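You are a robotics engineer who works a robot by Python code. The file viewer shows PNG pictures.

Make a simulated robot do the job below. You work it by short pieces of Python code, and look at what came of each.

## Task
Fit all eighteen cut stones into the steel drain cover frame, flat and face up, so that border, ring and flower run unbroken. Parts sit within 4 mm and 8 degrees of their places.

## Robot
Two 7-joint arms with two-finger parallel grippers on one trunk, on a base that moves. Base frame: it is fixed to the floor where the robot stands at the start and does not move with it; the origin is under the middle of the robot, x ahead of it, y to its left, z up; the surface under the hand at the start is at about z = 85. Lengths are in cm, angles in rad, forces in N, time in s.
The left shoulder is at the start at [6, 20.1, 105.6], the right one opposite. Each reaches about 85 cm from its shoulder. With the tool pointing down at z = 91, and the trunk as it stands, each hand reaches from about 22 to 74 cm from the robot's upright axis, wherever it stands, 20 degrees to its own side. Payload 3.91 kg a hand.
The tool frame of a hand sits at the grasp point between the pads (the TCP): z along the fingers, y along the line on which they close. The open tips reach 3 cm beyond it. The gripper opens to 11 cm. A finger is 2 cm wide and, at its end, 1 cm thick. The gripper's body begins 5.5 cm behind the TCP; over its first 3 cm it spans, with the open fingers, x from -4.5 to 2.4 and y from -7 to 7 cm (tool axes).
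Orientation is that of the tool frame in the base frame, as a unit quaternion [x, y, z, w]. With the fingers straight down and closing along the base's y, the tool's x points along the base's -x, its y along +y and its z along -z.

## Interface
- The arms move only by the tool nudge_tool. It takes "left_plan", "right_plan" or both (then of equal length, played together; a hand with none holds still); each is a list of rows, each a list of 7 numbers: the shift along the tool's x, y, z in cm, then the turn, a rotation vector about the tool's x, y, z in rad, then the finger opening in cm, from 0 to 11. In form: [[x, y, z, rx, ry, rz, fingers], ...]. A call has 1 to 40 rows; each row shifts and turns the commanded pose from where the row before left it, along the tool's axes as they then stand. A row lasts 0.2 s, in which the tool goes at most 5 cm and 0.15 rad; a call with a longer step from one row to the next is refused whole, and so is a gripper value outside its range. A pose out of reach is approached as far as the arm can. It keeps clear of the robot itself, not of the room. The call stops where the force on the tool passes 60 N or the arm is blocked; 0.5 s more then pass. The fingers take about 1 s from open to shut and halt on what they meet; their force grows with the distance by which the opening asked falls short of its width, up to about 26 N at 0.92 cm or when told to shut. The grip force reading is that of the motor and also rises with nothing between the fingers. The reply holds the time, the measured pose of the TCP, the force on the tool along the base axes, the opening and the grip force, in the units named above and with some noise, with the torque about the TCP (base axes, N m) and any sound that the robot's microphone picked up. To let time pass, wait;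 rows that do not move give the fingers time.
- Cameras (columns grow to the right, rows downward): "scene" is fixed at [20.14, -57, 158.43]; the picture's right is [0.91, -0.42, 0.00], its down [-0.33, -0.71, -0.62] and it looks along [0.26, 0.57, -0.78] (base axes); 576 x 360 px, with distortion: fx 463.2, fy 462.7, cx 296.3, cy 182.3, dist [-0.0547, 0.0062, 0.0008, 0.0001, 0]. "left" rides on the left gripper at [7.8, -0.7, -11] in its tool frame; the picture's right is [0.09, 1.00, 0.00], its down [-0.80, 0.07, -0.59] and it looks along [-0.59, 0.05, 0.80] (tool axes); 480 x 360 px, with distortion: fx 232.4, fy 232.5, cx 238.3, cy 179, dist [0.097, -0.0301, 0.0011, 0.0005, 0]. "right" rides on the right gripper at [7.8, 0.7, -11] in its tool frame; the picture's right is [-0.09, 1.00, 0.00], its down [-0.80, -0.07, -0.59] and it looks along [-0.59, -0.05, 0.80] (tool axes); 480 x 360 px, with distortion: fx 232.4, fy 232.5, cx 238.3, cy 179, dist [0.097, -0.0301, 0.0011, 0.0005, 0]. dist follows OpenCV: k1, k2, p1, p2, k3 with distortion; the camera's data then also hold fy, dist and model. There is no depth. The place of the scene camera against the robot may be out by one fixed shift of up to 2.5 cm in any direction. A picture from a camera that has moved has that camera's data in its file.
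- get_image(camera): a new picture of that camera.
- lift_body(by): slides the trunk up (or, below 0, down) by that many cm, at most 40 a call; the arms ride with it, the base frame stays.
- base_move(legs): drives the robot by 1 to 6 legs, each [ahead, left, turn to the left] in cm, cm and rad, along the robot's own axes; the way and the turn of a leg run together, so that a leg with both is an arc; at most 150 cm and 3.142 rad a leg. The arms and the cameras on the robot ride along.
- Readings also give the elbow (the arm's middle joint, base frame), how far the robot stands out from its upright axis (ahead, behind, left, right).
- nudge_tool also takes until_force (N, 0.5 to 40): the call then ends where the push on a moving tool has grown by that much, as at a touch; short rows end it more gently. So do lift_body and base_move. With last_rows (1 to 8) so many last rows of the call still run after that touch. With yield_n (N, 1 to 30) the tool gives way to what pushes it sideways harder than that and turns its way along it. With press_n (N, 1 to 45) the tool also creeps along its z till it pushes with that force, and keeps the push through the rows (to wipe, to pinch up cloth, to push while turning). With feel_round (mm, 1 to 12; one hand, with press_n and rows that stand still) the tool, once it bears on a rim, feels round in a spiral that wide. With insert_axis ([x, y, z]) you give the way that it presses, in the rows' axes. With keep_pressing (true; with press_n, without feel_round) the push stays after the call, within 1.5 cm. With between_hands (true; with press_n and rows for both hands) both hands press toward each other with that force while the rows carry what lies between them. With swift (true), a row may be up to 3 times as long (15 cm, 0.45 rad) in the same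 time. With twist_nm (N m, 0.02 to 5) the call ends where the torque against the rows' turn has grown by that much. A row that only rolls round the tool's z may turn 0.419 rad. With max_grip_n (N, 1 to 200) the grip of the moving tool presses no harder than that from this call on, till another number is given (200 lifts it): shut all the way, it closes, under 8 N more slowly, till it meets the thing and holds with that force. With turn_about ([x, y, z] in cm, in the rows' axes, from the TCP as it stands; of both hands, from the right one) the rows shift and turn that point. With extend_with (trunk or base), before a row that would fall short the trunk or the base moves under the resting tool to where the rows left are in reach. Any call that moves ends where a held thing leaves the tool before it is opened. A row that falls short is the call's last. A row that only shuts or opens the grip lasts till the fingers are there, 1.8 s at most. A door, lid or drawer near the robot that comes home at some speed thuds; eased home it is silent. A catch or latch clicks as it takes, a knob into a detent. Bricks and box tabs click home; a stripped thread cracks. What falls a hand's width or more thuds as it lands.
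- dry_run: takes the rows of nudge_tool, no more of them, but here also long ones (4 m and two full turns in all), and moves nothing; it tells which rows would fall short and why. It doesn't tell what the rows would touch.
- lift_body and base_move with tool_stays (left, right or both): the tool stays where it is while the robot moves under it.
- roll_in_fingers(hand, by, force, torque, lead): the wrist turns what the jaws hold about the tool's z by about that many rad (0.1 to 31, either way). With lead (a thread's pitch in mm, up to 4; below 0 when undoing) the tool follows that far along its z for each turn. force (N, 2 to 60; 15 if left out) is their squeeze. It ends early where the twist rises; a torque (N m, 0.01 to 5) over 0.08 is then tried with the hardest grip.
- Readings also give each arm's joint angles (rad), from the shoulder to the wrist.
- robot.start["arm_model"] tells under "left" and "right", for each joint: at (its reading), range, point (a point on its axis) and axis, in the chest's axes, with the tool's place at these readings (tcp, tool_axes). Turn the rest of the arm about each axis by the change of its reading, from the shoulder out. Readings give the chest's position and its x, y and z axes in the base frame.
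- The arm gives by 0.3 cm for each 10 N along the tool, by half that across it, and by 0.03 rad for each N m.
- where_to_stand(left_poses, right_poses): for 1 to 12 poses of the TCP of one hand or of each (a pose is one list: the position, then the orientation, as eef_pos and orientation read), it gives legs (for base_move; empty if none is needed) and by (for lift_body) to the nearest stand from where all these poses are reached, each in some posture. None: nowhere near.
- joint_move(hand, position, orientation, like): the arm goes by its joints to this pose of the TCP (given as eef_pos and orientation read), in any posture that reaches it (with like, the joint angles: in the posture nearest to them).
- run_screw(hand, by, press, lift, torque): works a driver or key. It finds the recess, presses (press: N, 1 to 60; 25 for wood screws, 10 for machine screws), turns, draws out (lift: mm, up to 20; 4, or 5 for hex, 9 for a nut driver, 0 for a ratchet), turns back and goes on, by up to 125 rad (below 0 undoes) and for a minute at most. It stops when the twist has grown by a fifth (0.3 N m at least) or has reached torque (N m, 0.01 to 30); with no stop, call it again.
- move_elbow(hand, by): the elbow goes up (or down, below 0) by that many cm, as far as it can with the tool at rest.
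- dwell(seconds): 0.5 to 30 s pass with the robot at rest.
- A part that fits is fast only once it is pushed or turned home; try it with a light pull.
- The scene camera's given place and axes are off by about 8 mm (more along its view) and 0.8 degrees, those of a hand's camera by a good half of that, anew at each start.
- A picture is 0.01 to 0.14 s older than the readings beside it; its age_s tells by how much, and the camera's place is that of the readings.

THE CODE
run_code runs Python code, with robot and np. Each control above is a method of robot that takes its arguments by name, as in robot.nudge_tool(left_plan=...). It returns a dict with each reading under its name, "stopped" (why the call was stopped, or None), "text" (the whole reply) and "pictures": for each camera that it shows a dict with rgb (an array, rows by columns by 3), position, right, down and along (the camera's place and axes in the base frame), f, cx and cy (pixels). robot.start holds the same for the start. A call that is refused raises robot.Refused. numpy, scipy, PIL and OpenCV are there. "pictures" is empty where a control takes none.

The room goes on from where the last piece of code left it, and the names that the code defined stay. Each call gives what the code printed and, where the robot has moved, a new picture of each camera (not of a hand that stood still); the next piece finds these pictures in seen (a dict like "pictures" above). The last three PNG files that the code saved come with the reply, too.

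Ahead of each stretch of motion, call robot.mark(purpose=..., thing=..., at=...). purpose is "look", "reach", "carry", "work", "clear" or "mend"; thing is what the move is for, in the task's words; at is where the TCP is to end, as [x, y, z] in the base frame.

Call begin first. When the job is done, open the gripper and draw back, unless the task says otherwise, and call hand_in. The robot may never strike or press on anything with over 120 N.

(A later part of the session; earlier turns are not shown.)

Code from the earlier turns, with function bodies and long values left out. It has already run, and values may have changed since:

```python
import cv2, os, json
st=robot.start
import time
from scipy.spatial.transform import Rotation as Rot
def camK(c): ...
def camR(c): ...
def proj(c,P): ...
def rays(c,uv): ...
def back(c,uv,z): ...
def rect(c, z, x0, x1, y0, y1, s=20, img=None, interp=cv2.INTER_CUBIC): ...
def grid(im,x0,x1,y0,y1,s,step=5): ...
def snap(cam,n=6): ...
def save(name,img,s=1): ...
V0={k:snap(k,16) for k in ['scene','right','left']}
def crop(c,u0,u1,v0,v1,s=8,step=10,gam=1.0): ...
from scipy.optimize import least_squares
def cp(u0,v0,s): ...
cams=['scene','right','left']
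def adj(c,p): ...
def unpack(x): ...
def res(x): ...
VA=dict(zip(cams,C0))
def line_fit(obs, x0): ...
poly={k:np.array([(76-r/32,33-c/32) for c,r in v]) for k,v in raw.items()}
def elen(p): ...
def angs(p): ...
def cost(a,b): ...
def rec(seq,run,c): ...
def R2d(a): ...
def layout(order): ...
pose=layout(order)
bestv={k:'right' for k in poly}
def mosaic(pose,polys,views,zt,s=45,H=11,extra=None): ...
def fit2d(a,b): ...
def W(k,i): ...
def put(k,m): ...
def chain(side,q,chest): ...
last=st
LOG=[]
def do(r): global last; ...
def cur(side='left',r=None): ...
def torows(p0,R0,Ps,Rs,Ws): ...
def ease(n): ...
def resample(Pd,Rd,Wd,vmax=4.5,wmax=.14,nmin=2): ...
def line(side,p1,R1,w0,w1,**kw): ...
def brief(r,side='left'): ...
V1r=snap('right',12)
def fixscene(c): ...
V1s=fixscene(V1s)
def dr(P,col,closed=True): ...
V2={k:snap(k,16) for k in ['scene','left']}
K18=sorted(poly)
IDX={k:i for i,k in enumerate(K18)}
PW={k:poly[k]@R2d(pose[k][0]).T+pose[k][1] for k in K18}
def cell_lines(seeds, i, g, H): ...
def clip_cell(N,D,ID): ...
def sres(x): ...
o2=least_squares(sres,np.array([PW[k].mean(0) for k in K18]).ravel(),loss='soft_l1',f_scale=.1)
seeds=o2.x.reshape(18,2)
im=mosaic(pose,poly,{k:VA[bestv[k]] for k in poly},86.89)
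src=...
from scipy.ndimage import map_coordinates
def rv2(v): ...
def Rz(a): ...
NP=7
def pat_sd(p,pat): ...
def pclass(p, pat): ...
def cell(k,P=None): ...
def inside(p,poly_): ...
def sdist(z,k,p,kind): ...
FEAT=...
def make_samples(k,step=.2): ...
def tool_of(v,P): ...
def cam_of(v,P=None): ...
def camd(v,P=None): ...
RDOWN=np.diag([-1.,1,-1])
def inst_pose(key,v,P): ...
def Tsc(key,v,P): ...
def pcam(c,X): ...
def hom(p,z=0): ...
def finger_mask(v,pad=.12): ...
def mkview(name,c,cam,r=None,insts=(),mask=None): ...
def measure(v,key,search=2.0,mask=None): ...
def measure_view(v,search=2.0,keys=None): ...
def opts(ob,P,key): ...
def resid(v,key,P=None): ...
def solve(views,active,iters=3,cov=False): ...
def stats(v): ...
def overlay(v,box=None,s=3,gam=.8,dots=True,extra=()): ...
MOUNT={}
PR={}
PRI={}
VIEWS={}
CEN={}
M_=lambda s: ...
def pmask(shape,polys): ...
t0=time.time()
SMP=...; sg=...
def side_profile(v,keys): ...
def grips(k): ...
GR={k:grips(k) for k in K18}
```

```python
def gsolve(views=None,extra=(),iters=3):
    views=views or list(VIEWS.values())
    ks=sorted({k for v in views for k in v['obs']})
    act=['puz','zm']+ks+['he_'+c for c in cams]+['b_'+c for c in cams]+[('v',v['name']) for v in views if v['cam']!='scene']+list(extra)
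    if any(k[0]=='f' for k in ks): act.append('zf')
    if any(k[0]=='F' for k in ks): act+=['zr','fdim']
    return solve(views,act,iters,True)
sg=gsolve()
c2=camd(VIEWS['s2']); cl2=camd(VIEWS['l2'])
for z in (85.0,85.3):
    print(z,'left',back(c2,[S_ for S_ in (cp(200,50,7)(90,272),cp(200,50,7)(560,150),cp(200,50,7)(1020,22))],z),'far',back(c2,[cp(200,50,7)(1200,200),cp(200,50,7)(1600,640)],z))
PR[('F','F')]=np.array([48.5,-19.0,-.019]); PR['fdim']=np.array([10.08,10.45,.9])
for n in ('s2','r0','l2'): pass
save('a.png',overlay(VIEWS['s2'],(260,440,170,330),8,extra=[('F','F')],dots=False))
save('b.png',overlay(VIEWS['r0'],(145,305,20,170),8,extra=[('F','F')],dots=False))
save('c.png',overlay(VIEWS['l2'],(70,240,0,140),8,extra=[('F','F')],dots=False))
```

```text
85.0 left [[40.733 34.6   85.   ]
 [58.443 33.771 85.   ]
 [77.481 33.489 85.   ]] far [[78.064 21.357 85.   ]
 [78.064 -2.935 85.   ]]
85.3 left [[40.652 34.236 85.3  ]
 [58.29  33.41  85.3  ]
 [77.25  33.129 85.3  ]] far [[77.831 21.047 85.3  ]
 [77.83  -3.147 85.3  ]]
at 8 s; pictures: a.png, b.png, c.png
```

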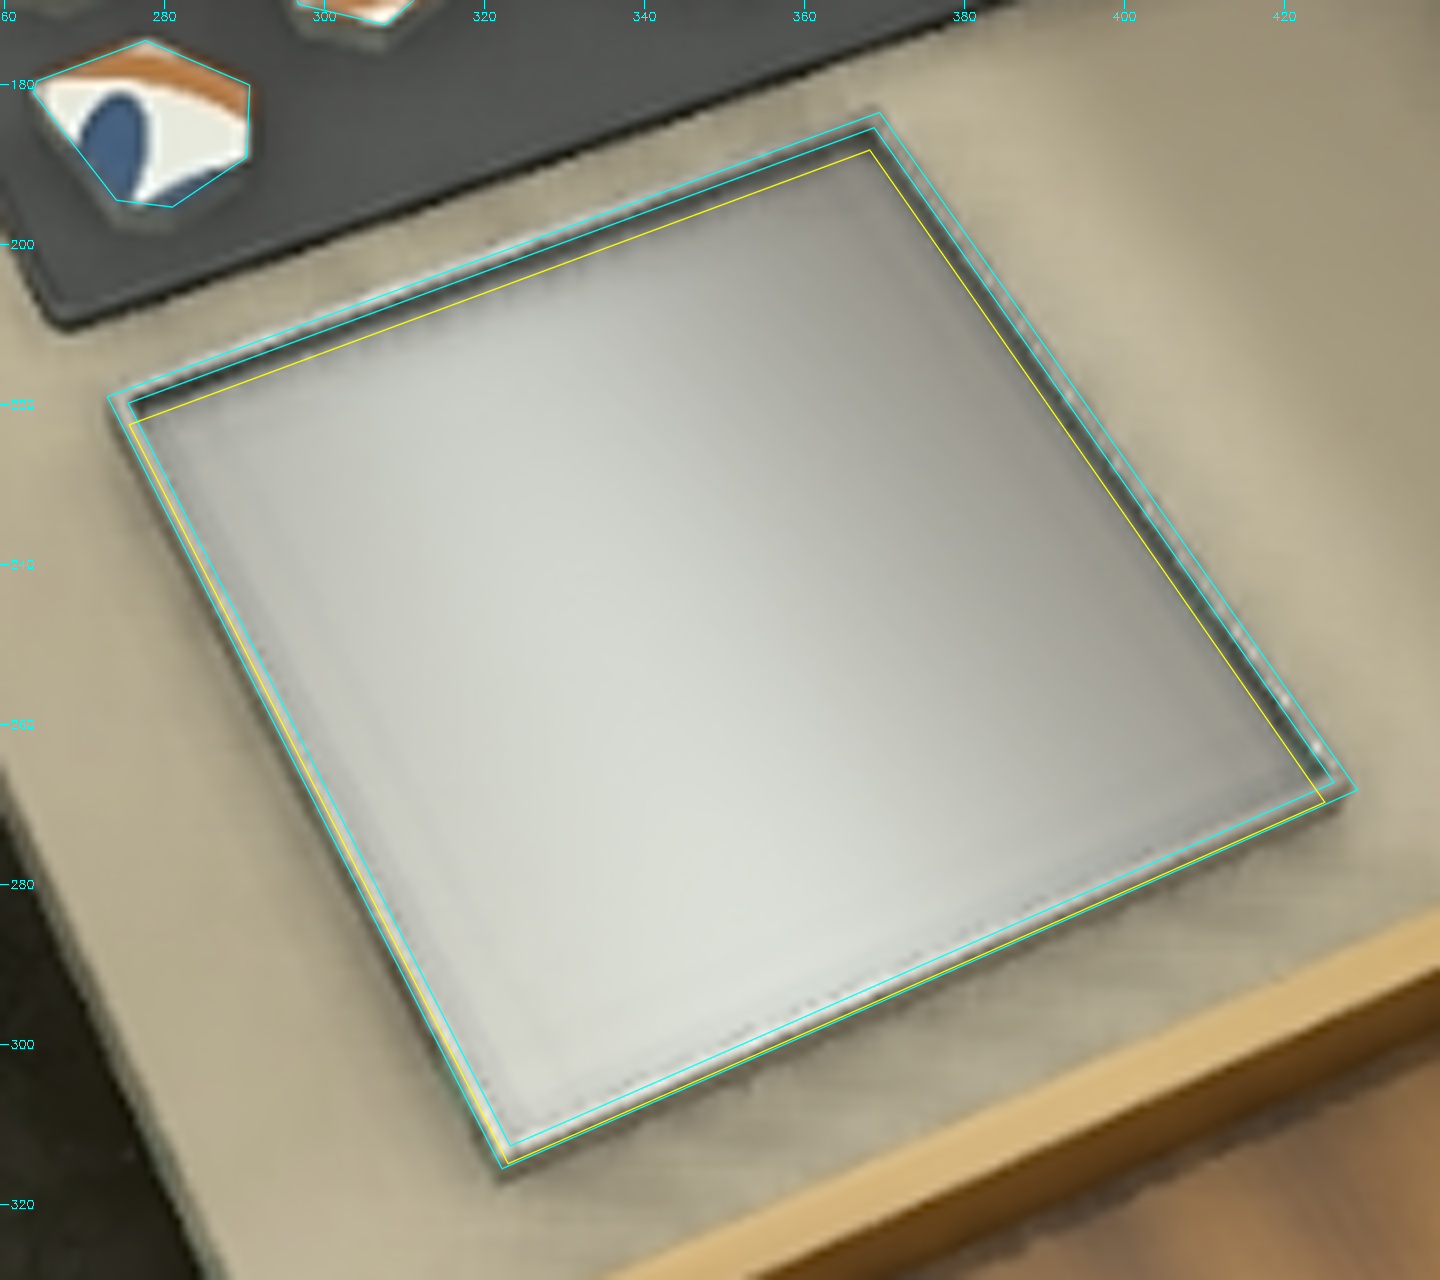

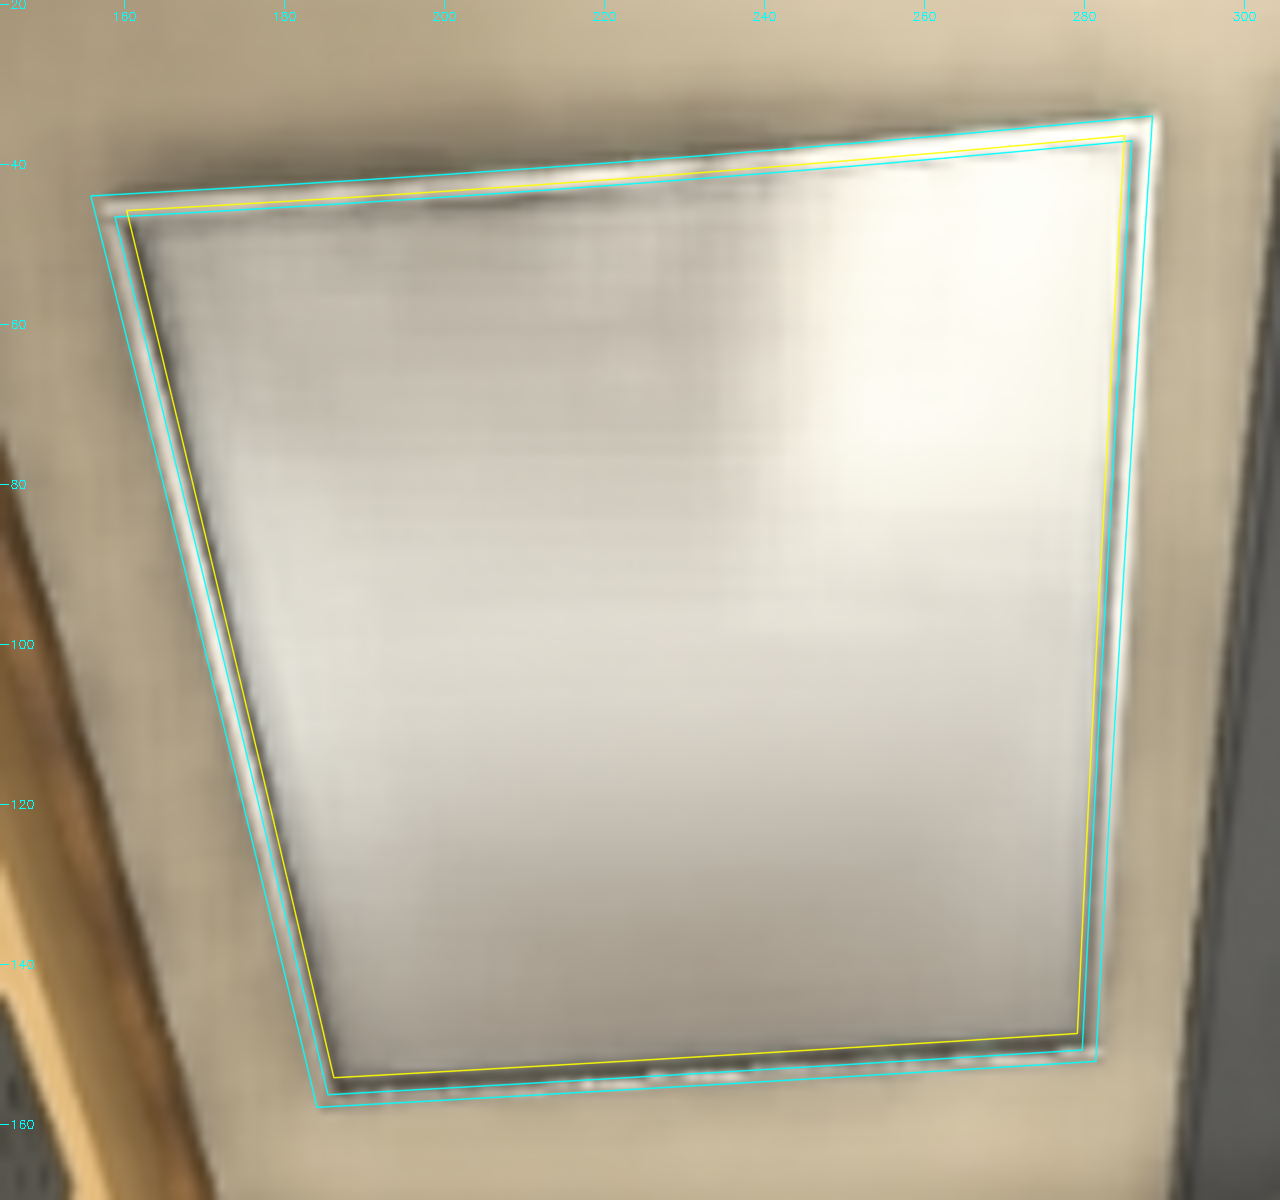

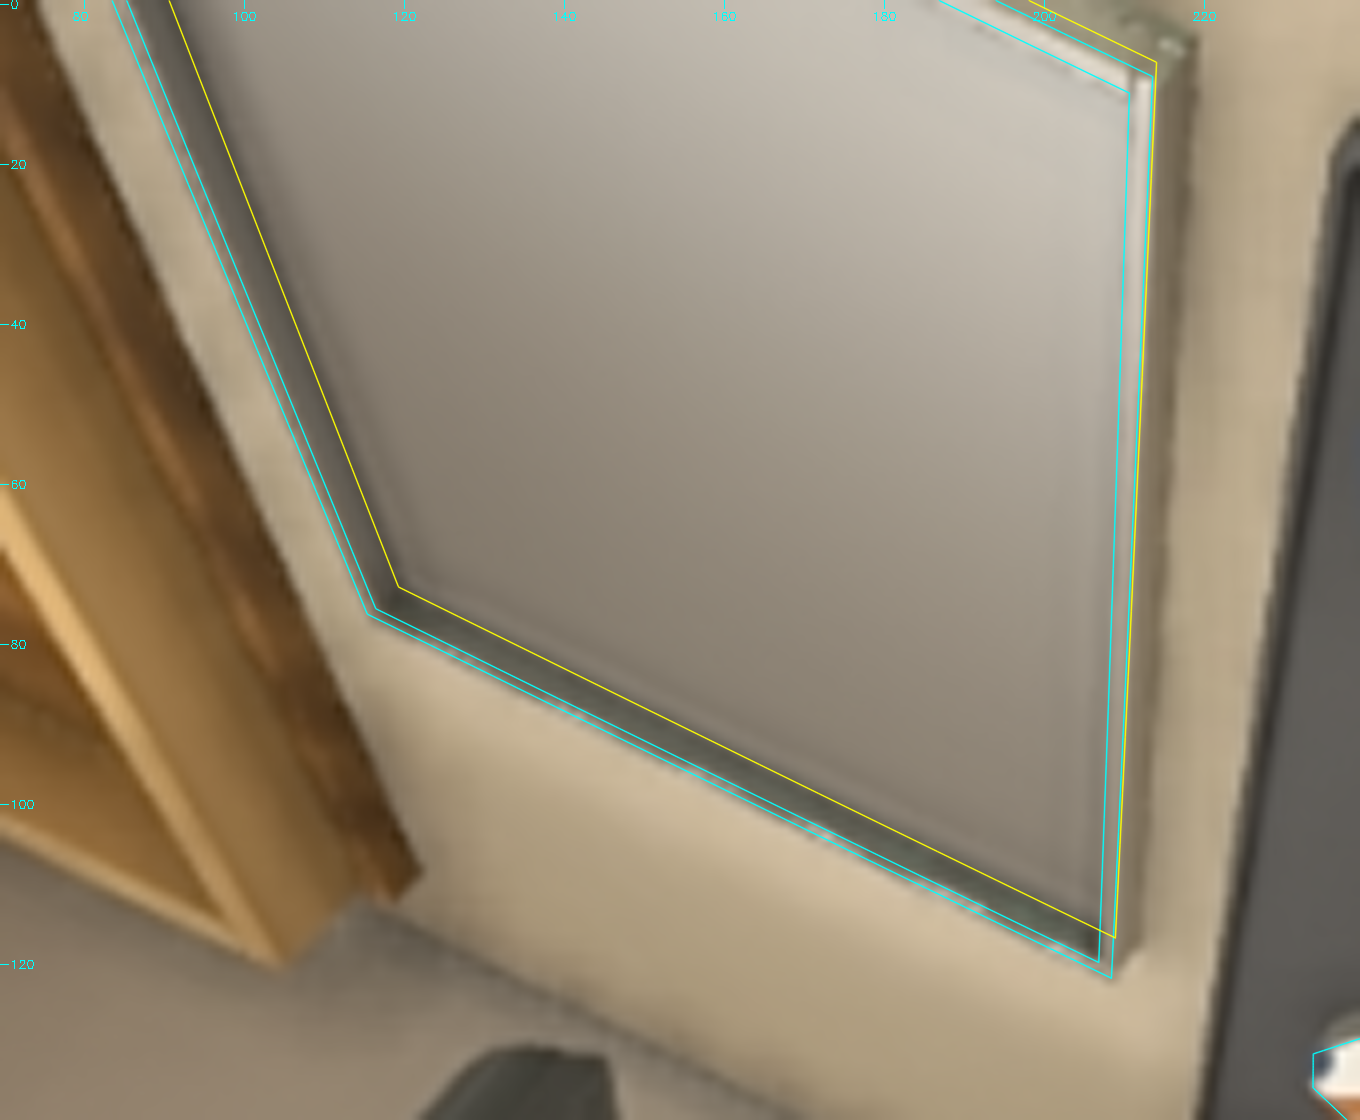

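```python
src2=r'''
FK=('F','F')
def stone_mask(v,dil=3):
    m=np.zeros(v['c']['rgb'].shape[:2],np.uint8)
    for key in v['insts']:
        if key[0] in 'fh':
            T=Tsc(key,v,PR); pl=SMP[key[1]]['poly']-CEN[key[1]]; u=pcam(v['c'],np.r_[hom(pl),hom(pl,-1.15)]@T.T)
            if (u>-900).all(): cv2.fillConvexPoly(m,cv2.convexHull(np.round(u).astype(np.int32)),1)
    return cv2.dilate(m,np.ones((dil,dil),np.uint8))
def measure_frame(v,search=1.5):
    c=v['c']; T=Tsc(FK,v,PR); t,R=inst_pose(FK,v,PR); C=R.T@(cam_of(v)[0]-t); fd=PR['fdim']
    mask=finger_mask(v)|stone_mask(v)
    if v['xmask'] is not None: mask|=v['xmask']
    O=dict(p=[],n=[],J=[],Jz=[],m=[],uv=[],sig=[],cls=[]); lum=c['rgb'].mean(2); Hh,Ww=lum.shape
    for si,n in enumerate(np.array([(1,0),(0,1),(-1,0),(0,-1.)])):
        d=np.array([-n[1],n[0]]); p=np.arange(-9.5,9.51,.25)[:,None]*d
        inner=C[:2]@n<fd[0]
        for J,Jz,J2,Jz2,cl in ([((1,0,0,0),(0,0,0,0),(1,0,0,0),(0,0,-1,0),0),((1,0,0,0),(0,0,-1,0),(1,0,0,0),(0,0,0,0),1)] if inner else [((0,1,0,0),(0,0,0,0),(0,1,0,0),(0,0,0,-1),2),((0,1,0,0),(0,0,0,-1),(0,1,0,0),(0,0,0,0),3)]):
            f=lambda J,Jz,dp=0:pcam(c,hom(p+dp+n*(fd@J),fd@Jz)@T.T)
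            uv=f(J,Jz); ut=f(J,Jz,.01*d)-uv; lt=np.linalg.norm(ut,axis=1)+1e-9; m=np.c_[ut[:,1],-ut[:,0]]/lt[:,None]
            wd=((f(J2,Jz2)-uv)*m).sum(1); m*=np.sign(wd)[:,None]; wd=np.abs(wd)   # m points into the dark wall
            ok=(wd>2.4)&(uv[:,0]>5)&(uv[:,0]<Ww-6)&(uv[:,1]>5)&(uv[:,1]<Hh-6)
            for dd in (-2,0,2):
                q=np.round(uv+m*dd).astype(int); ok&=mask[np.clip(q[:,1],0,Hh-1),np.clip(q[:,0],0,Ww-1)]==0
            i=np.where(ok)[0]
            if not len(i): continue
            off=np.arange(-search-2,search+2.01,.25); pf=0
            for dt in (-1,0,1):
                q=uv[i,None]+m[i,None]*off[None,:,None]+dt*(ut[i]/lt[i,None])[:,None]; pf=pf+map_coordinates(lum,[q[...,1],q[...,0]],order=3,mode='nearest')/3
            g=-(pf[:,2:]-pf[:,:-2])/.5; o_=off[1:-1]; j=np.where(np.abs(o_)<=search,g,-1e9).argmax(1); e=o_[j]; pk=g[np.arange(len(j)),j]
            for _ in range(4):
                wgt=np.maximum(g-.35*pk[:,None],0)*np.clip((1.5-np.abs(o_[None]-e[:,None]))/.5,0,1); e=(wgt*o_).sum(1)/(wgt.sum(1)+1e-9)
            good=(pk>8)&(np.abs(e)<search); i=i[good]; N=len(i)
            O['p']+=list(p[i]);O['n']+=[n]*N;O['J']+=[J]*N;O['Jz']+=[Jz]*N;O['m']+=list(m[i]);O['uv']+=list(uv[i]+m[i]*e[good,None]);O['sig']+=[.5 if cl<3 else 1.0]*N;O['cls']+=[10*si+cl]*N
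    if len(O['p'])<4: v['obs'].pop(FK,None); return 0
    O={k:np.array(x,float) for k,x in O.items()}; O['wh']=np.zeros(len(O['p'])); v['obs'][FK]=O
    return len(O['p'])
def frame_stats(v):
    if FK not in v['obs']: return None
    r=resid(v,FK); cl=v['obs'][FK]['cls']; return {int(c):(int((cl==c).sum()),round(float(np.median(r[cl==c])),2)) for c in np.unique(cl)}
'''
open('fitlib2.py','w').write(src2); exec(src2)
PR['fdim']=np.array([10.05,10.4,.95,1.2]); PRI['fdim']=(PR['fdim'].copy(),np.full(4,.3))
for it in range(3):
    for n in ('s2','r0','r1','l0','l2'): measure_frame(VIEWS[n],1.5)
    sg=gsolve()
print(PR[FK],PR['zr'],PR['zm'],PR['fdim'],sg['fdim'],PR['puz'][36:])
for n in ('s2','r0','r1','l0','l2'): print(n,frame_stats(VIEWS[n]))

SH=np.array([15.5,3.3,85.7])
def elbow_of(wr,sw=np.radians(25)):
    d=wr-SH; L_=np.linalg.norm(d); e=d/L_; a=(33.8**2-31.2**2+L_**2)/(2*L_); h=np.sqrt(max(33.8**2-a*a,0))
    up=np.array([0,0,1.])-e*e[2]; up/=np.linalg.norm(up); out=np.cross(up,e)
    return SH+a*e+h*(np.cos(sw)*up+np.sin(sw)*out)
def azim(p):
    wr=np.array([p[0],p[1],110.]); d=wr-elbow_of(wr); return np.arctan2(d[1],d[0])
def wrap(a): return (a+np.pi)%(2*np.pi)-np.pi
def pdist(A,B):
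    # separation of two convex polygons (negative: overlap)
    def one(A,B):
        e=np.roll(A,-1,0)-A; n=np.c_[e[:,1],-e[:,0]]; n/=np.linalg.norm(n,axis=1)[:,None]
        if (A[:,0]*np.roll(A[:,1],-1)-A[:,1]*np.roll(A[:,0],-1)).sum()<0: n=-n
        return ((B@n.T).min(0)-(n*A).sum(1)).max()
    return max(one(A,B),one(B,A))
def wpoly(k,a): return (SMP[k]['poly']-CEN[k])@R2d(a[2]).T+a[:2]
def slot(k,rot):
    th=PR[FK][2]+rot*np.pi/2; return np.r_[PR[FK][:2]+R2d(th)@CEN[k],th]
def fingers(c,n,w,t=1.05):
    d=np.array([-n[1],n[0]]); return [np.array([c+sg*n*y+d*x for x,y in ((-1,w/2),(1,w/2),(1,w/2+t),(-1,w/2+t))]) for sg in (-1,1)]
BODY=np.array([(-4.5,-7),(-4.5,7),(2.4,7),(2.4,-7),(10.6,-2.4),(10.6,1.0)])
def wall_clear(c,psi):
    # psi: world direction of tool +x; tool y = psi-90deg
    X=np.array([np.cos(psi),np.sin(psi)]); Y=np.array([np.sin(psi),-np.cos(psi)]); q=c+BODY[:,:1]*X+BODY[:,1:]*Y
    return min((34.3-.025*(q[:,0]-38)-q[:,1]).min(),(77.0+.02*q[:,1]-q[:,0]).min())
def options(k,rot):
    out=[]; a=PR[('m',k)]; b=slot(k,rot)
    for g in GR[k]:
        c0=a[:2]+R2d(a[2])@g['c']; n0=R2d(a[2])@g['n']; c1=b[:2]+R2d(b[2])@g['c']; n1=R2d(b[2])@g['n']
        block={o for o in K18 if o!=k and min(pdist(f,wpoly(o,PR[('m',o)])) for f in fingers(c0,n0,g['w']+1.2))<.3}
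        over={o for o in K18 if o!=k and min(pdist(f,wpoly(o,slot(o,rot))) for f in fingers(c1,n1,g['w'],1.5))<.1}
        for fl in (0,1):
            ps0=np.arctan2(n0[1],n0[0])+np.pi/2+fl*np.pi; ps1=ps0+b[2]-a[2]
            q0=wrap(ps0-np.pi-azim(c0)); q1=wrap(ps1-np.pi-azim(c1)); wc=wall_clear(c0,ps0)
            if max(abs(q0),abs(q1))>2.55 or wc<.9: continue
            out.append(dict(g=g,fl=fl,c0=c0,c1=c1,y0=q0+azim(c0),y1=q1+azim(c1),q0=q0,q1=q1,block=block,over=over,wc=wc))
    return out
for rot in range(4):
    print(rot,{k:max([round(float(o_['g']['sc']),1) for o_ in options(k,rot)]+[-1]) for k in K18})
```

```text
[ 48.453 -18.852  -0.017] [86.618] [86.854] [10.063 10.445  1.075  1.457] [0.031 0.029 0.01  0.021] [ 0.14   9.911  8.921  5.598  6.605 -0.301  3.074  2.121  0.903  1.02 ]
s2 {0: (77, -0.27), 1: (77, -0.28), 10: (77, -0.2), 11: (77, -0.23), 32: (77, 0.05), 33: (77, 0.21)}
r0 {0: (77, -0.35), 1: (77, -0.24)}
r1 {0: (53, -0.2), 1: (52, -0.1), 10: (34, -0.27), 11: (36, -0.32), 22: (77, -0.05), 23: (77, -0.09)}
l0 {0: (77, 0.28), 1: (76, 0.07), 12: (62, -0.19), 13: (77, -0.11), 22: (34, 0.03), 23: (28, -0.16), 30: (63, 0.52), 31: (58, 0.1)}
l2 {0: (77, 0.3), 1: (77, 0.18), 12: (77, 0.13), 13: (77, 0.07), 22: (2, 0.25), 30: (45, 1.03), 31: (48, 0.49)}
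0 {'A': 0.8, 'B': 0.4, 'C': 0.3, 'D': 0.7, 'E': 0.7, 'F': 0.7, 'G': 0.9, 'H': 0.8, 'I': 0.9, 'J': 1.0, 'K': 1.0, 'L': 0.5, 'M': -1, 'N': 0.9, 'O': 0.3, 'P': 0.4, 'Q': 1.0, 'R': -1}
1 {'A': 0.8, 'B': 0.8, 'C': 0.3, 'D': 0.7, 'E': 0.7, 'F': 0.4, 'G': 0.9, 'H': 0.8, 'I': 0.9, 'J': 1.0, 'K': 1.0, 'L': 0.5, 'M': 0.9, 'N': 0.9, 'O': 0.4, 'P': 0.4, 'Q': 1.0, 'R': -1}
2 {'A': 0.8, 'B': 0.8, 'C': 0.3, 'D': 0.7, 'E': 0.7, 'F': 0.7, 'G': 0.9, 'H': 0.8, 'I': 0.9, 'J': 0.9, 'K': 1.0, 'L': 0.5, 'M': 0.9, 'N': 0.9, 'O': 0.4, 'P': 0.4, 'Q': 1.0, 'R': -1}
3 {'A': 0.8, 'B': 0.8, 'C': 0.3, 'D': 0.7, 'E': 0.7, 'F': 0.7, 'G': 0.9, 'H': 0.8, 'I': 0.9, 'J': 1.0, 'K': 1.0, 'L': 0.5, 'M': 0.9, 'N': 0.9, 'O': 0.4, 'P': 0.4, 'Q': 1.0, 'R': -1}
at 8 s; pictures: none, as the robot has not moved
```

```python
cs=camd(VIEWS['s2']); cs['rgb']=V1s['rgb']
pt,Rt=tool_of(VIEWS['r1'],PR)
im=crop(cs,220,380,150,355,7,step=20,gam=.5)
def dr(B,col,c=cs,o=(220,150),s=7,cl=True):
    u=(proj(c,pt+np.array(B,float)@Rt.T)-o+.5)*s; cv2.polylines(im,[u.astype(np.int32)],cl,col,1)
for z in (-5.5,-8.5,-10): dr([(-2.4,-7,z),(2.4,-7,z),(2.4,7,z),(-2.4,7,z)],(0,255,255))
for y in (-2,-3): dr([(-4.5,y,-6),(-4.5,y,-10),(-2.4,y,-10)],(255,0,0),cl=False)
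dr([(-1,-5.5,3),(1,-5.5,3),(1,-6.5,3),(-1,-6.5,3)],(0,255,0))
save('a.png',im)
v=VIEWS['l2']; cl_=camd(v); pt,Rt=tool_of(v,PR)
for uv in [(4,265),(428,286),(53,211),(393,233)]:
    d=Rt.T@rays(cl_,uv)[0]; C=Rt.T@(cl_['position']-pt); print(uv,C+d*(2.4-C[0])/d[0])
im=crop(cl_,80,400,115,235,5,step=20,gam=.5)
for sgn in (-1,1):
    dr([(1,sgn*5.5,-3),(1,sgn*5.5,3),(-1,sgn*5.5,3),(-1,sgn*5.5,-3)],(0,255,0),cl_,(80,115),5,False); dr([(1,sgn*5.5,3),(1,sgn*6.5,3),(1,sgn*6.5,0)],(0,255,0),cl_,(80,115),5,False)
save('b.png',im)
for k in 'RM':
    a=PR[('m',k)]
    for g in GR[k]:
        c0=a[:2]+R2d(a[2])@g['c']; n0=R2d(a[2])@g['n']
        for fl in (0,1):
            ps0=np.arctan2(n0[1],n0[0])+np.pi/2+fl*np.pi
            print(k,g['edge'],g['ty'],round(g['sc'],2),c0,'psi',round(np.degrees(wrap(ps0))),'clear',round(wall_clear(c0,ps0),2))
```

```text
(4, 265) [ 2.4   -5.839 -7.591]
(428, 286) [ 2.4    4.777 -7.607]
(53, 211) [ 2.4   -5.861 -5.781]
(393, 233) [ 2.4    4.843 -5.846]
R 0 vtx m0.80 u-0.9 0.61 [68.676 25.89 ] psi 131 clear -0.83
R 0 vtx m0.80 u-0.9 0.61 [68.676 25.89 ] psi -49 clear -0.41
R 3 par6 0.35 [69.069 27.145] psi 27 clear -1.32
R 3 par6 0.35 [69.069 27.145] psi -153 clear -1.93
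R 1 par6 0.26 [68.593 26.8  ] psi -159 clear -1.45
R 1 par6 0.26 [68.593 26.8  ] psi 21 clear -1.26
M 5 vtx m0.80 u-0.2 0.93 [61.296 27.069] psi 89 clear -3.96
M 5 vtx m0.80 u-0.2 0.93 [61.296 27.069] psi -91 clear 2.14
M 3 vtx m0.76 u0.3 0.89 [61.934 27.398] psi -43 clear -1.91
M 3 vtx m0.76 u0.3 0.89 [61.934 27.398] psi 137 clear -1.53
M 2 vtx m0.65 u0.6 0.61 [61.557 26.726] psi -116 clear 0.02
M 2 vtx m0.65 u0.6 0.61 [61.557 26.726] psi 64 clear -3.67
M 1 vtx m0.48 u0.8 0.31 [61.343 26.616] psi -159 clear -1.08
M 1 vtx m0.48 u0.8 0.31 [61.343 26.616] psi 21 clear -0.29
at 8 s; pictures: a.png, b.png
```

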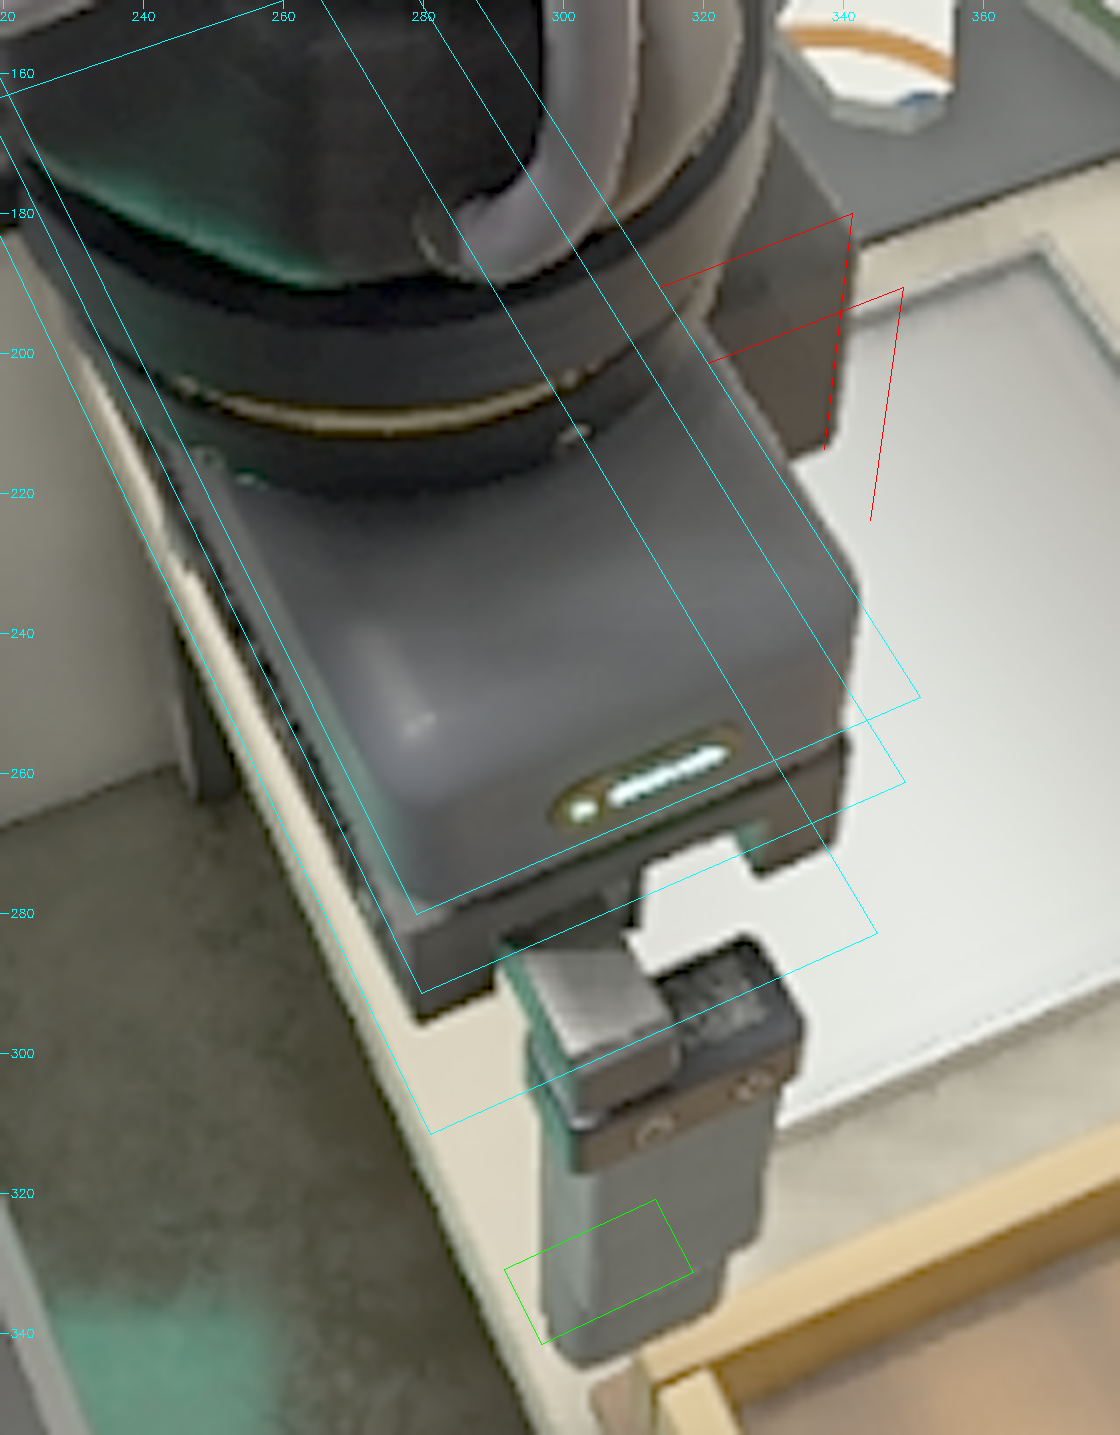

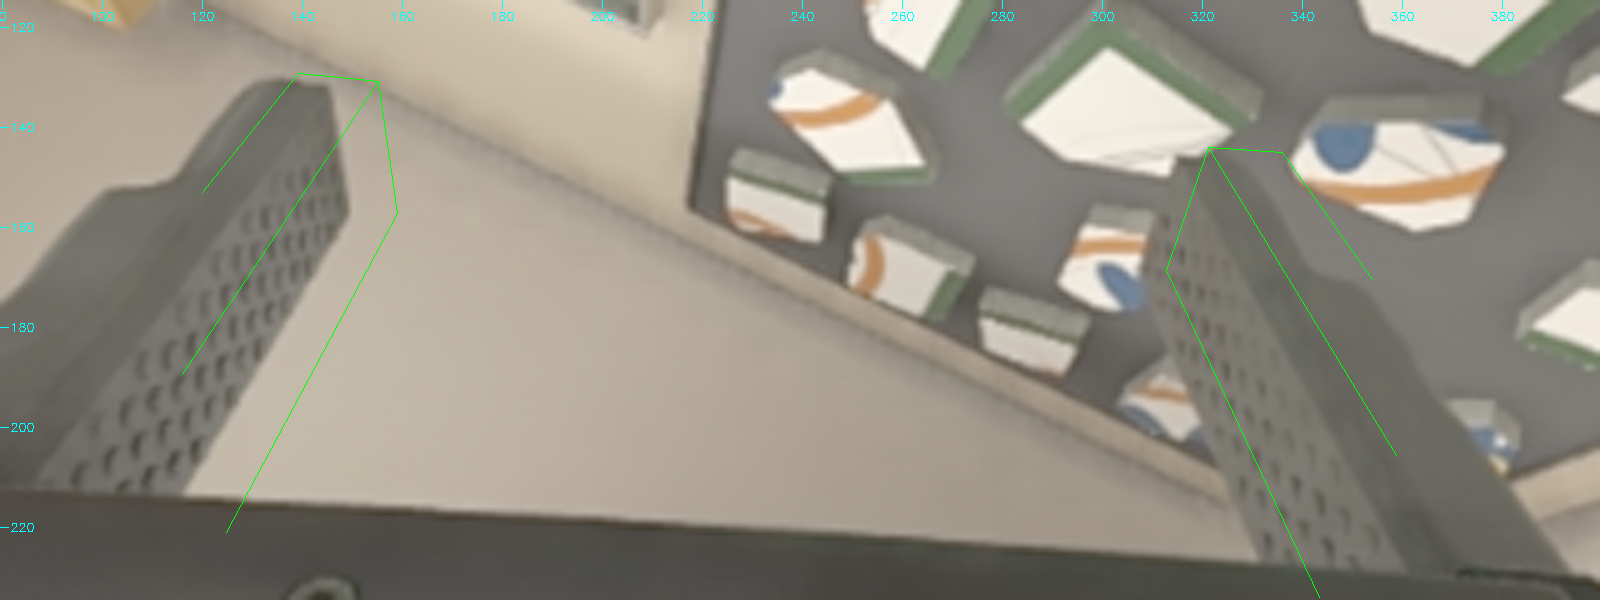

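```python
src=src.replace("        for a in active:\n            mu,sg=","""        for keys,fn in EXTRA:
            ks=[a for a in keys if a in ix]
            if not ks: continue
            r=fn(); cols=[];idx=[]
            for a in ks:
                for j in range(len(PR[a])):
                    PR[a][j]+=1e-5; cols.append((fn()-r)/1e-5); PR[a][j]-=1e-5; idx.append(ix[a][j])
            J=np.array(cols).T; A[np.ix_(idx,idx)]+=J.T@J; b[idx]-=J.T@r
        for a in active:
            mu,sg=""")
open('fitlib.py','w').write(src); exec(src)
def tool2px(cam,B):
    mp,mR=MOUNT[cam]; he=PR['he_'+cam]; return pcam(V0[cam],(np.array(B,float)-mp-he[:3])@(rv2(he[3:])@mR))
TIPS=[(1,-5.5,3),(-1,-5.5,3),(1,5.5,3),(-1,5.5,3)]
FO={'left':np.array([(145.3,131.9),(149.3,157.1),(314.7,146.1),(307.5,168.1)]),'right':np.array([(144.8,143.8),(153.7,168.7),(318.4,130.8),(314.2,157.6)])}
EXTRA=[(['he_'+c],(lambda c=c:((tool2px(c,TIPS)-FO[c])/1.2).ravel())) for c in ('left','right')]
for it in range(2):
    sg=gsolve()
    for n,v in VIEWS.items():
        measure_view(v,1.5)
        if n!='s0': measure_frame(v,1.5)
sg=gsolve()
for c in cams: print(c,PR['he_'+c],sg['he_'+c])
for k,fn in EXTRA: print(fn()*1.2)
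print(PR[FK],PR['zr'],PR['zm'],sg['zm'],PR['fdim'],PR['puz'][36:],[stats(v) for v in VIEWS.values()])
for n in ('s2','r0','r1','l0','l2'): print(n,frame_stats(VIEWS[n]),PR.get(('v',n)))
c2=camd(VIEWS['s2']); zt_=PR['zr'][0]-PR['fdim'][3]
print(zt_,back(c2,[cp(200,50,7)(90,272),cp(200,50,7)(560,150),cp(200,50,7)(1020,22),cp(200,50,7)(1200,200),cp(200,50,7)(1600,640)],zt_), PR[('m','R')])
```

```text
scene [ 0.688  2.794 -0.502  0.007 -0.005 -0.013] [0.113 0.1   0.126 0.001 0.001 0.002]
right [-0.28   0.466  0.459 -0.003  0.004 -0.004] [0.054 0.047 0.071 0.002 0.002 0.002]
left [ 0.259  0.489  0.099 -0.    -0.001 -0.   ] [0.059 0.051 0.076 0.002 0.002 0.002]
[ 0.41  -0.56   0.968  1.069 -0.324 -1.215 -1.169  1.588]
[ 0.346 -0.313  0.947  0.554 -0.58  -1.238  0.024 -0.359]
[ 48.425 -18.372  -0.018] [86.278] [86.515] [0.078] [10.037 10.419  1.071  1.454] [ 0.141  9.89   8.902  5.587  6.592 -0.301  3.068  2.117  0.902  1.016] ['s0 n=310 med=0.05 rms=0.10', 's2 n=2038 med=0.08 rms=0.16', 'r0 n=1360 med=0.08 rms=0.18', 'r1 n=983 med=0.09 rms=0.18', 'l0 n=1992 med=0.09 rms=0.23', 'l2 n=1853 med=0.09 rms=0.26']
s2 {0: (77, -0.27), 1: (77, -0.28), 10: (77, -0.19), 11: (77, -0.23), 32: (77, 0.04), 33: (77, 0.21)} None
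r0 {0: (77, -0.34), 1: (77, -0.24)} [ 0.026 -0.062 -0.036 -0.    -0.     0.   ]
r1 {0: (48, -0.2), 1: (48, -0.1), 10: (38, -0.27), 11: (40, -0.29), 22: (77, -0.05), 23: (77, -0.09)} [ 0.02   0.052  0.06   0.     0.001 -0.001]
l0 {0: (77, 0.28), 1: (76, 0.07), 12: (62, -0.18), 13: (77, -0.11), 22: (34, 0.02), 23: (28, -0.16), 30: (63, 0.53), 31: (58, 0.11)} [-0.015  0.008 -0.047 -0.    -0.     0.   ]
l2 {0: (77, 0.32), 1: (77, 0.18), 12: (77, 0.13), 13: (77, 0.06), 22: (2, 0.25), 30: (42, 1.01), 31: (48, 0.49)} [-0.032 -0.002  0.024  0.    -0.    -0.   ]
84.82405154645812 [[40.715 34.711 84.824]
 [58.321 33.865 84.824]
 [77.249 33.561 84.824]
 [77.81  21.491 84.824]
 [77.77  -2.67  84.824]] [68.254 26.819  2.046]
at 8 s; pictures: none, as the robot has not moved
```

```python
BODY=np.array([(-4.5,-2.1),(-4.5,2.1),(-2.4,-5.5),(-2.4,5.5),(2.4,5.5),(2.4,-5.5),(10.6,-2.4),(10.4,1.0)])
def wall_clear(c,psi):
    X=np.array([np.cos(psi),np.sin(psi)]); Y=np.array([np.sin(psi),-np.cos(psi)]); q=c+BODY[:,:1]*X+BODY[:,1:]*Y
    return min((34.5-.03*(q[:,0]-40)-q[:,1]).min(),(77.3+.015*q[:,1]-q[:,0]).min())
SMP={k:make_samples(k) for k in K18}
def strip(pl,n,s):
    d=np.array([-n[1],n[0]]); E=np.roll(pl,-1,0)-pl; N=np.c_[E[:,1],-E[:,0]]/np.linalg.norm(E,axis=1)[:,None]
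    Q,_=clip_cell(np.r_[[d,-d],N],np.r_[s+1,1-s,(N*pl).sum(1)],list(range(len(pl)+2))); v=Q@n
    return v.max()-v.min(),d*s+n*(v.max()+v.min())/2,Q[v.argmax()]@d,Q[v.argmin()]@d
def grips2(k):
    pl=SMP[k]['poly']-CEN[k]; out=[g for g in grips(k) if g['ty'][:3]=='vtx']
    E=np.roll(pl,-1,0)-pl; N=np.c_[E[:,1],-E[:,0]]/np.linalg.norm(E,axis=1)[:,None]
    for a in range(len(pl)):
        for b in range(a+1,len(pl)):
            al=np.degrees(np.arccos(np.clip(-N[a]@N[b],-1,1)))
            if al>11: continue
            n=N[a]-N[b]; n/=np.linalg.norm(n); d=np.array([-n[1],n[0]]); U=pl@d
            ia=sorted([U[a],U[(a+1)%len(pl)]]); ib=sorted([U[b],U[(b+1)%len(pl)]]); lo,hi=max(ia[0],ib[0])+1.05,min(ia[1],ib[1])-1.05
            if lo>hi: continue
            wide=np.sign(strip(pl,n,hi+.01)[0]-strip(pl,n,lo-.01)[0]); want=-wide*min(.55,al/10); s=float(np.clip(want,lo,hi))
            w,c,_,_=strip(pl,n,s); out.append(dict(k=k,edge=(a,b),sc=1-al/18-.35*abs(s-want),ty='par%.0f'%al,s=s,w=w,n=n,c=c))
    return sorted(out,key=lambda g:-g['sc'])
GR={k:grips2(k) for k in K18}
for k in K18: print(k,[(g['edge'],round(float(g['sc']),2),g['ty'],'s%.1f w%.1f'%(g['s'],g['w'])) for g in GR[k]])
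ADJ={k:{K18[e] for e,l in zip(cell(k)[1],elen(cell(k)[0])) if e<100 and l>1} for k in K18}
def rim_over(o_,rot):
    g=o_['g']; b=slot(g['k'],rot); fs=np.concatenate(fingers(o_['c1'],R2d(b[2])@g['n'],g['w'],1.5))
    return np.abs((fs-PR[FK][:2])@R2d(PR[FK][2])).max()>PR['fdim'][0]-.1
import random
def evalorder(od,OP):
    placed=set(); rem=set(K18); prev=[(0.,np.array([32.6,3.9]),0.,[])]; pen=0
    for k in od:
        rem.discard(k)
        if placed and not ADJ[k]&placed: pen+=15
        nxt=[]
        for o_ in OP[k]:
            own=o_['own']+(200 if o_['block']&rem else 0)+(3 if (o_['rim'] or o_['over']&placed) else 0)
            c,h=min(((c+max(np.hypot(p[0]-o_['c0'][0],p[1]-o_['c0'][1])/4.5,abs(y-o_['y0'])/.14),h) for c,p,y,h in prev),key=lambda t:t[0])
            nxt.append((c+own,o_['c1'],o_['y1'],h+[o_]))
        prev=nxt; placed.add(k)
    c,_,_,h=min(prev,key=lambda t:t[0]); return c+pen,h
RES={}
for rot in range(4):
    OP={k:options(k,rot) for k in K18}
    if not all(OP.values()): print(rot,'no option for',[k for k in K18 if not OP[k]]); continue
    for k in K18:
        for o_ in OP[k]:
            o_['rim']=rim_over(o_,rot); o_['own']=max(np.linalg.norm(o_['c0']-o_['c1'])/4.5,abs(o_['y0']-o_['y1'])/.14)+25*(1-o_['g']['sc'])+4*max(0,2-o_['wc'])
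    random.seed(rot); od=['G']+[k for k in 'FJQIAMLHBRDOKCPNE']; c,h=evalorder(od,OP); best=(c,od,h)
    for it in range(5000):
        T=8*(1-it/5000)+.3; n_=od[:]; i,j=random.sample(range(1,18),2)
        if random.random()<.5: n_[i],n_[j]=n_[j],n_[i]
        else: n_.insert(j,n_.pop(i))
        c2_,h2=evalorder(n_,OP)
        if c2_<c or random.random()<np.exp((c-c2_)/T):
            od,c,h=n_,c2_,h2
            if c<best[0]: best=(c,od,h)
    RES[rot]=best; print(rot,round(best[0]),''.join(best[1]))
```

```text
A [(2, 0.79, 'vtx m0.77 u0.5', 's0.3 w4.7'), (0, 0.73, 'vtx m0.80 u0.7', 's0.5 w5.1'), (6, 0.72, 'vtx m0.79 u-0.7', 's-0.4 w4.7'), (5, 0.3, 'vtx m0.41 u0.7', 's0.1 w5.4')]
B [(2, 0.84, 'vtx m0.67 u0.2', 's0.0 w5.8'), ((0, 3), 0.66, 'par6', 's-0.6 w4.4'), ((1, 4), 0.49, 'par9', 's-0.6 w4.8'), (4, 0.42, 'vtx m0.64 u-1.1', 's-0.7 w4.9'), (0, 0.4, 'vtx m0.70 u1.2', 's1.0 w4.5')]
C [((0, 3), 0.6, 'par7', 's-0.6 w4.9'), ((1, 4), 0.51, 'par9', 's-0.6 w4.5')]
D [((1, 3), 0.84, 'par3', 's0.3 w3.8'), (0, 0.2, 'vtx m0.59 u1.4', 's1.0 w3.8')]
E [((2, 4), 0.99, 'par0', 's-0.0 w6.1'), (3, 0.67, 'vtx m0.75 u-0.8', 's-0.5 w5.8'), ((0, 3), 0.56, 'par8', 's-0.6 w5.7')]
F [(4, 0.74, 'vtx m0.77 u0.6', 's0.4 w4.9'), (2, 0.38, 'vtx m0.67 u-1.2', 's-0.9 w5.2'), ((0, 3), 0.33, 'par7', 's-0.3 w5.7'), (3, 0.19, 'vtx m0.70 u1.7', 's1.5 w5.8')]
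G [((2, 4), 0.93, 'par1', 's-0.1 w5.9'), (3, 0.92, 'vtx m0.78 u-0.2', 's0.0 w6.4'), (1, 0.79, 'vtx m0.78 u-0.5', 's-0.3 w6.9'), ((0, 3), 0.59, 'par7', 's-0.6 w6.4')]
H [(1, 0.83, 'vtx m0.78 u-0.4', 's-0.2 w5.2'), (3, 0.83, 'vtx m0.78 u-0.4', 's-0.2 w4.7'), (6, 0.74, 'vtx m0.78 u0.6', 's0.4 w4.9')]
I [(4, 0.93, 'vtx m0.80 u0.2', 's0.0 w4.8'), (2, 0.78, 'vtx m0.76 u-0.5', 's-0.3 w5.0'), (1, 0.72, 'vtx m0.79 u0.7', 's0.5 w5.5'), ((0, 3), 0.65, 'par6', 's-0.6 w4.4')]
J [(2, 0.98, 'vtx m0.95 u0.1', 's0.0 w6.3'), (1, 0.86, 'vtx m0.79 u-0.4', 's-0.1 w5.2'), (4, 0.57, 'vtx m0.65 u-0.7', 's-0.4 w5.9')]
K [(0, 0.97, 'vtx m0.88 u-0.1', 's0.0 w5.8'), ((2, 5), 0.68, 'par6', 's-0.6 w3.5'), (1, 0.6, 'vtx m0.61 u-0.5', 's-0.3 w5.2')]
L [(2, 0.52, 'vtx m0.79 u-1.1', 's-0.9 w5.1'), ((1, 3), 0.41, 'par10', 's-0.5 w4.5'), (1, 0.38, 'vtx m0.76 u1.4', 's1.2 w4.7'), (0, 0.36, 'vtx m0.77 u1.5', 's1.3 w5.3')]
M [(5, 0.93, 'vtx m0.81 u-0.2', 's0.0 w4.9'), (3, 0.9, 'vtx m0.76 u0.3', 's0.1 w4.9'), (2, 0.62, 'vtx m0.65 u0.6', 's0.3 w5.1'), ((1, 4), 0.4, 'par8', 's-0.2 w4.7'), (1, 0.3, 'vtx m0.47 u0.9', 's0.4 w4.8')]
N [((0, 3), 0.96, 'par1', 's-0.1 w4.7'), (2, 0.34, 'vtx m0.77 u-1.5', 's-1.3 w4.6')]
O [((2, 5), 0.66, 'par6', 's0.6 w5.1'), ((0, 4), 0.55, 'par8', 's-0.6 w5.3'), (5, 0.42, 'vtx m0.76 u1.3', 's1.1 w5.2'), (4, 0.34, 'vtx m0.78 u-1.5', 's-1.3 w5.5')]
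P [((1, 3), 0.7, 'par5', 's-0.5 w3.8'), (2, 0.37, 'vtx m0.71 u1.3', 's1.1 w4.7'), (0, 0.18, 'vtx m0.60 u-1.5', 's-1.0 w4.7')]
Q [(1, 0.98, 'vtx m0.94 u0.1', 's0.0 w5.1'), (4, 0.93, 'vtx m0.80 u0.2', 's0.0 w4.8'), (0, 0.92, 'vtx m0.77 u0.2', 's0.0 w5.5'), (3, 0.9, 'vtx m0.77 u0.3', 's0.1 w5.2'), (2, 0.51, 'vtx m0.61 u-0.8', 's-0.4 w5.1')]
R [(0, 0.63, 'vtx m0.77 u-0.9', 's-0.6 w4.0'), ((1, 3), 0.61, 'par6', 's-0.4 w3.3')]
0 no option for ['M', 'R']
1 no option for ['R']
2 no option for ['R']
3 no option for ['R']
at 8 s; pictures: none, as the robot has not moved
```

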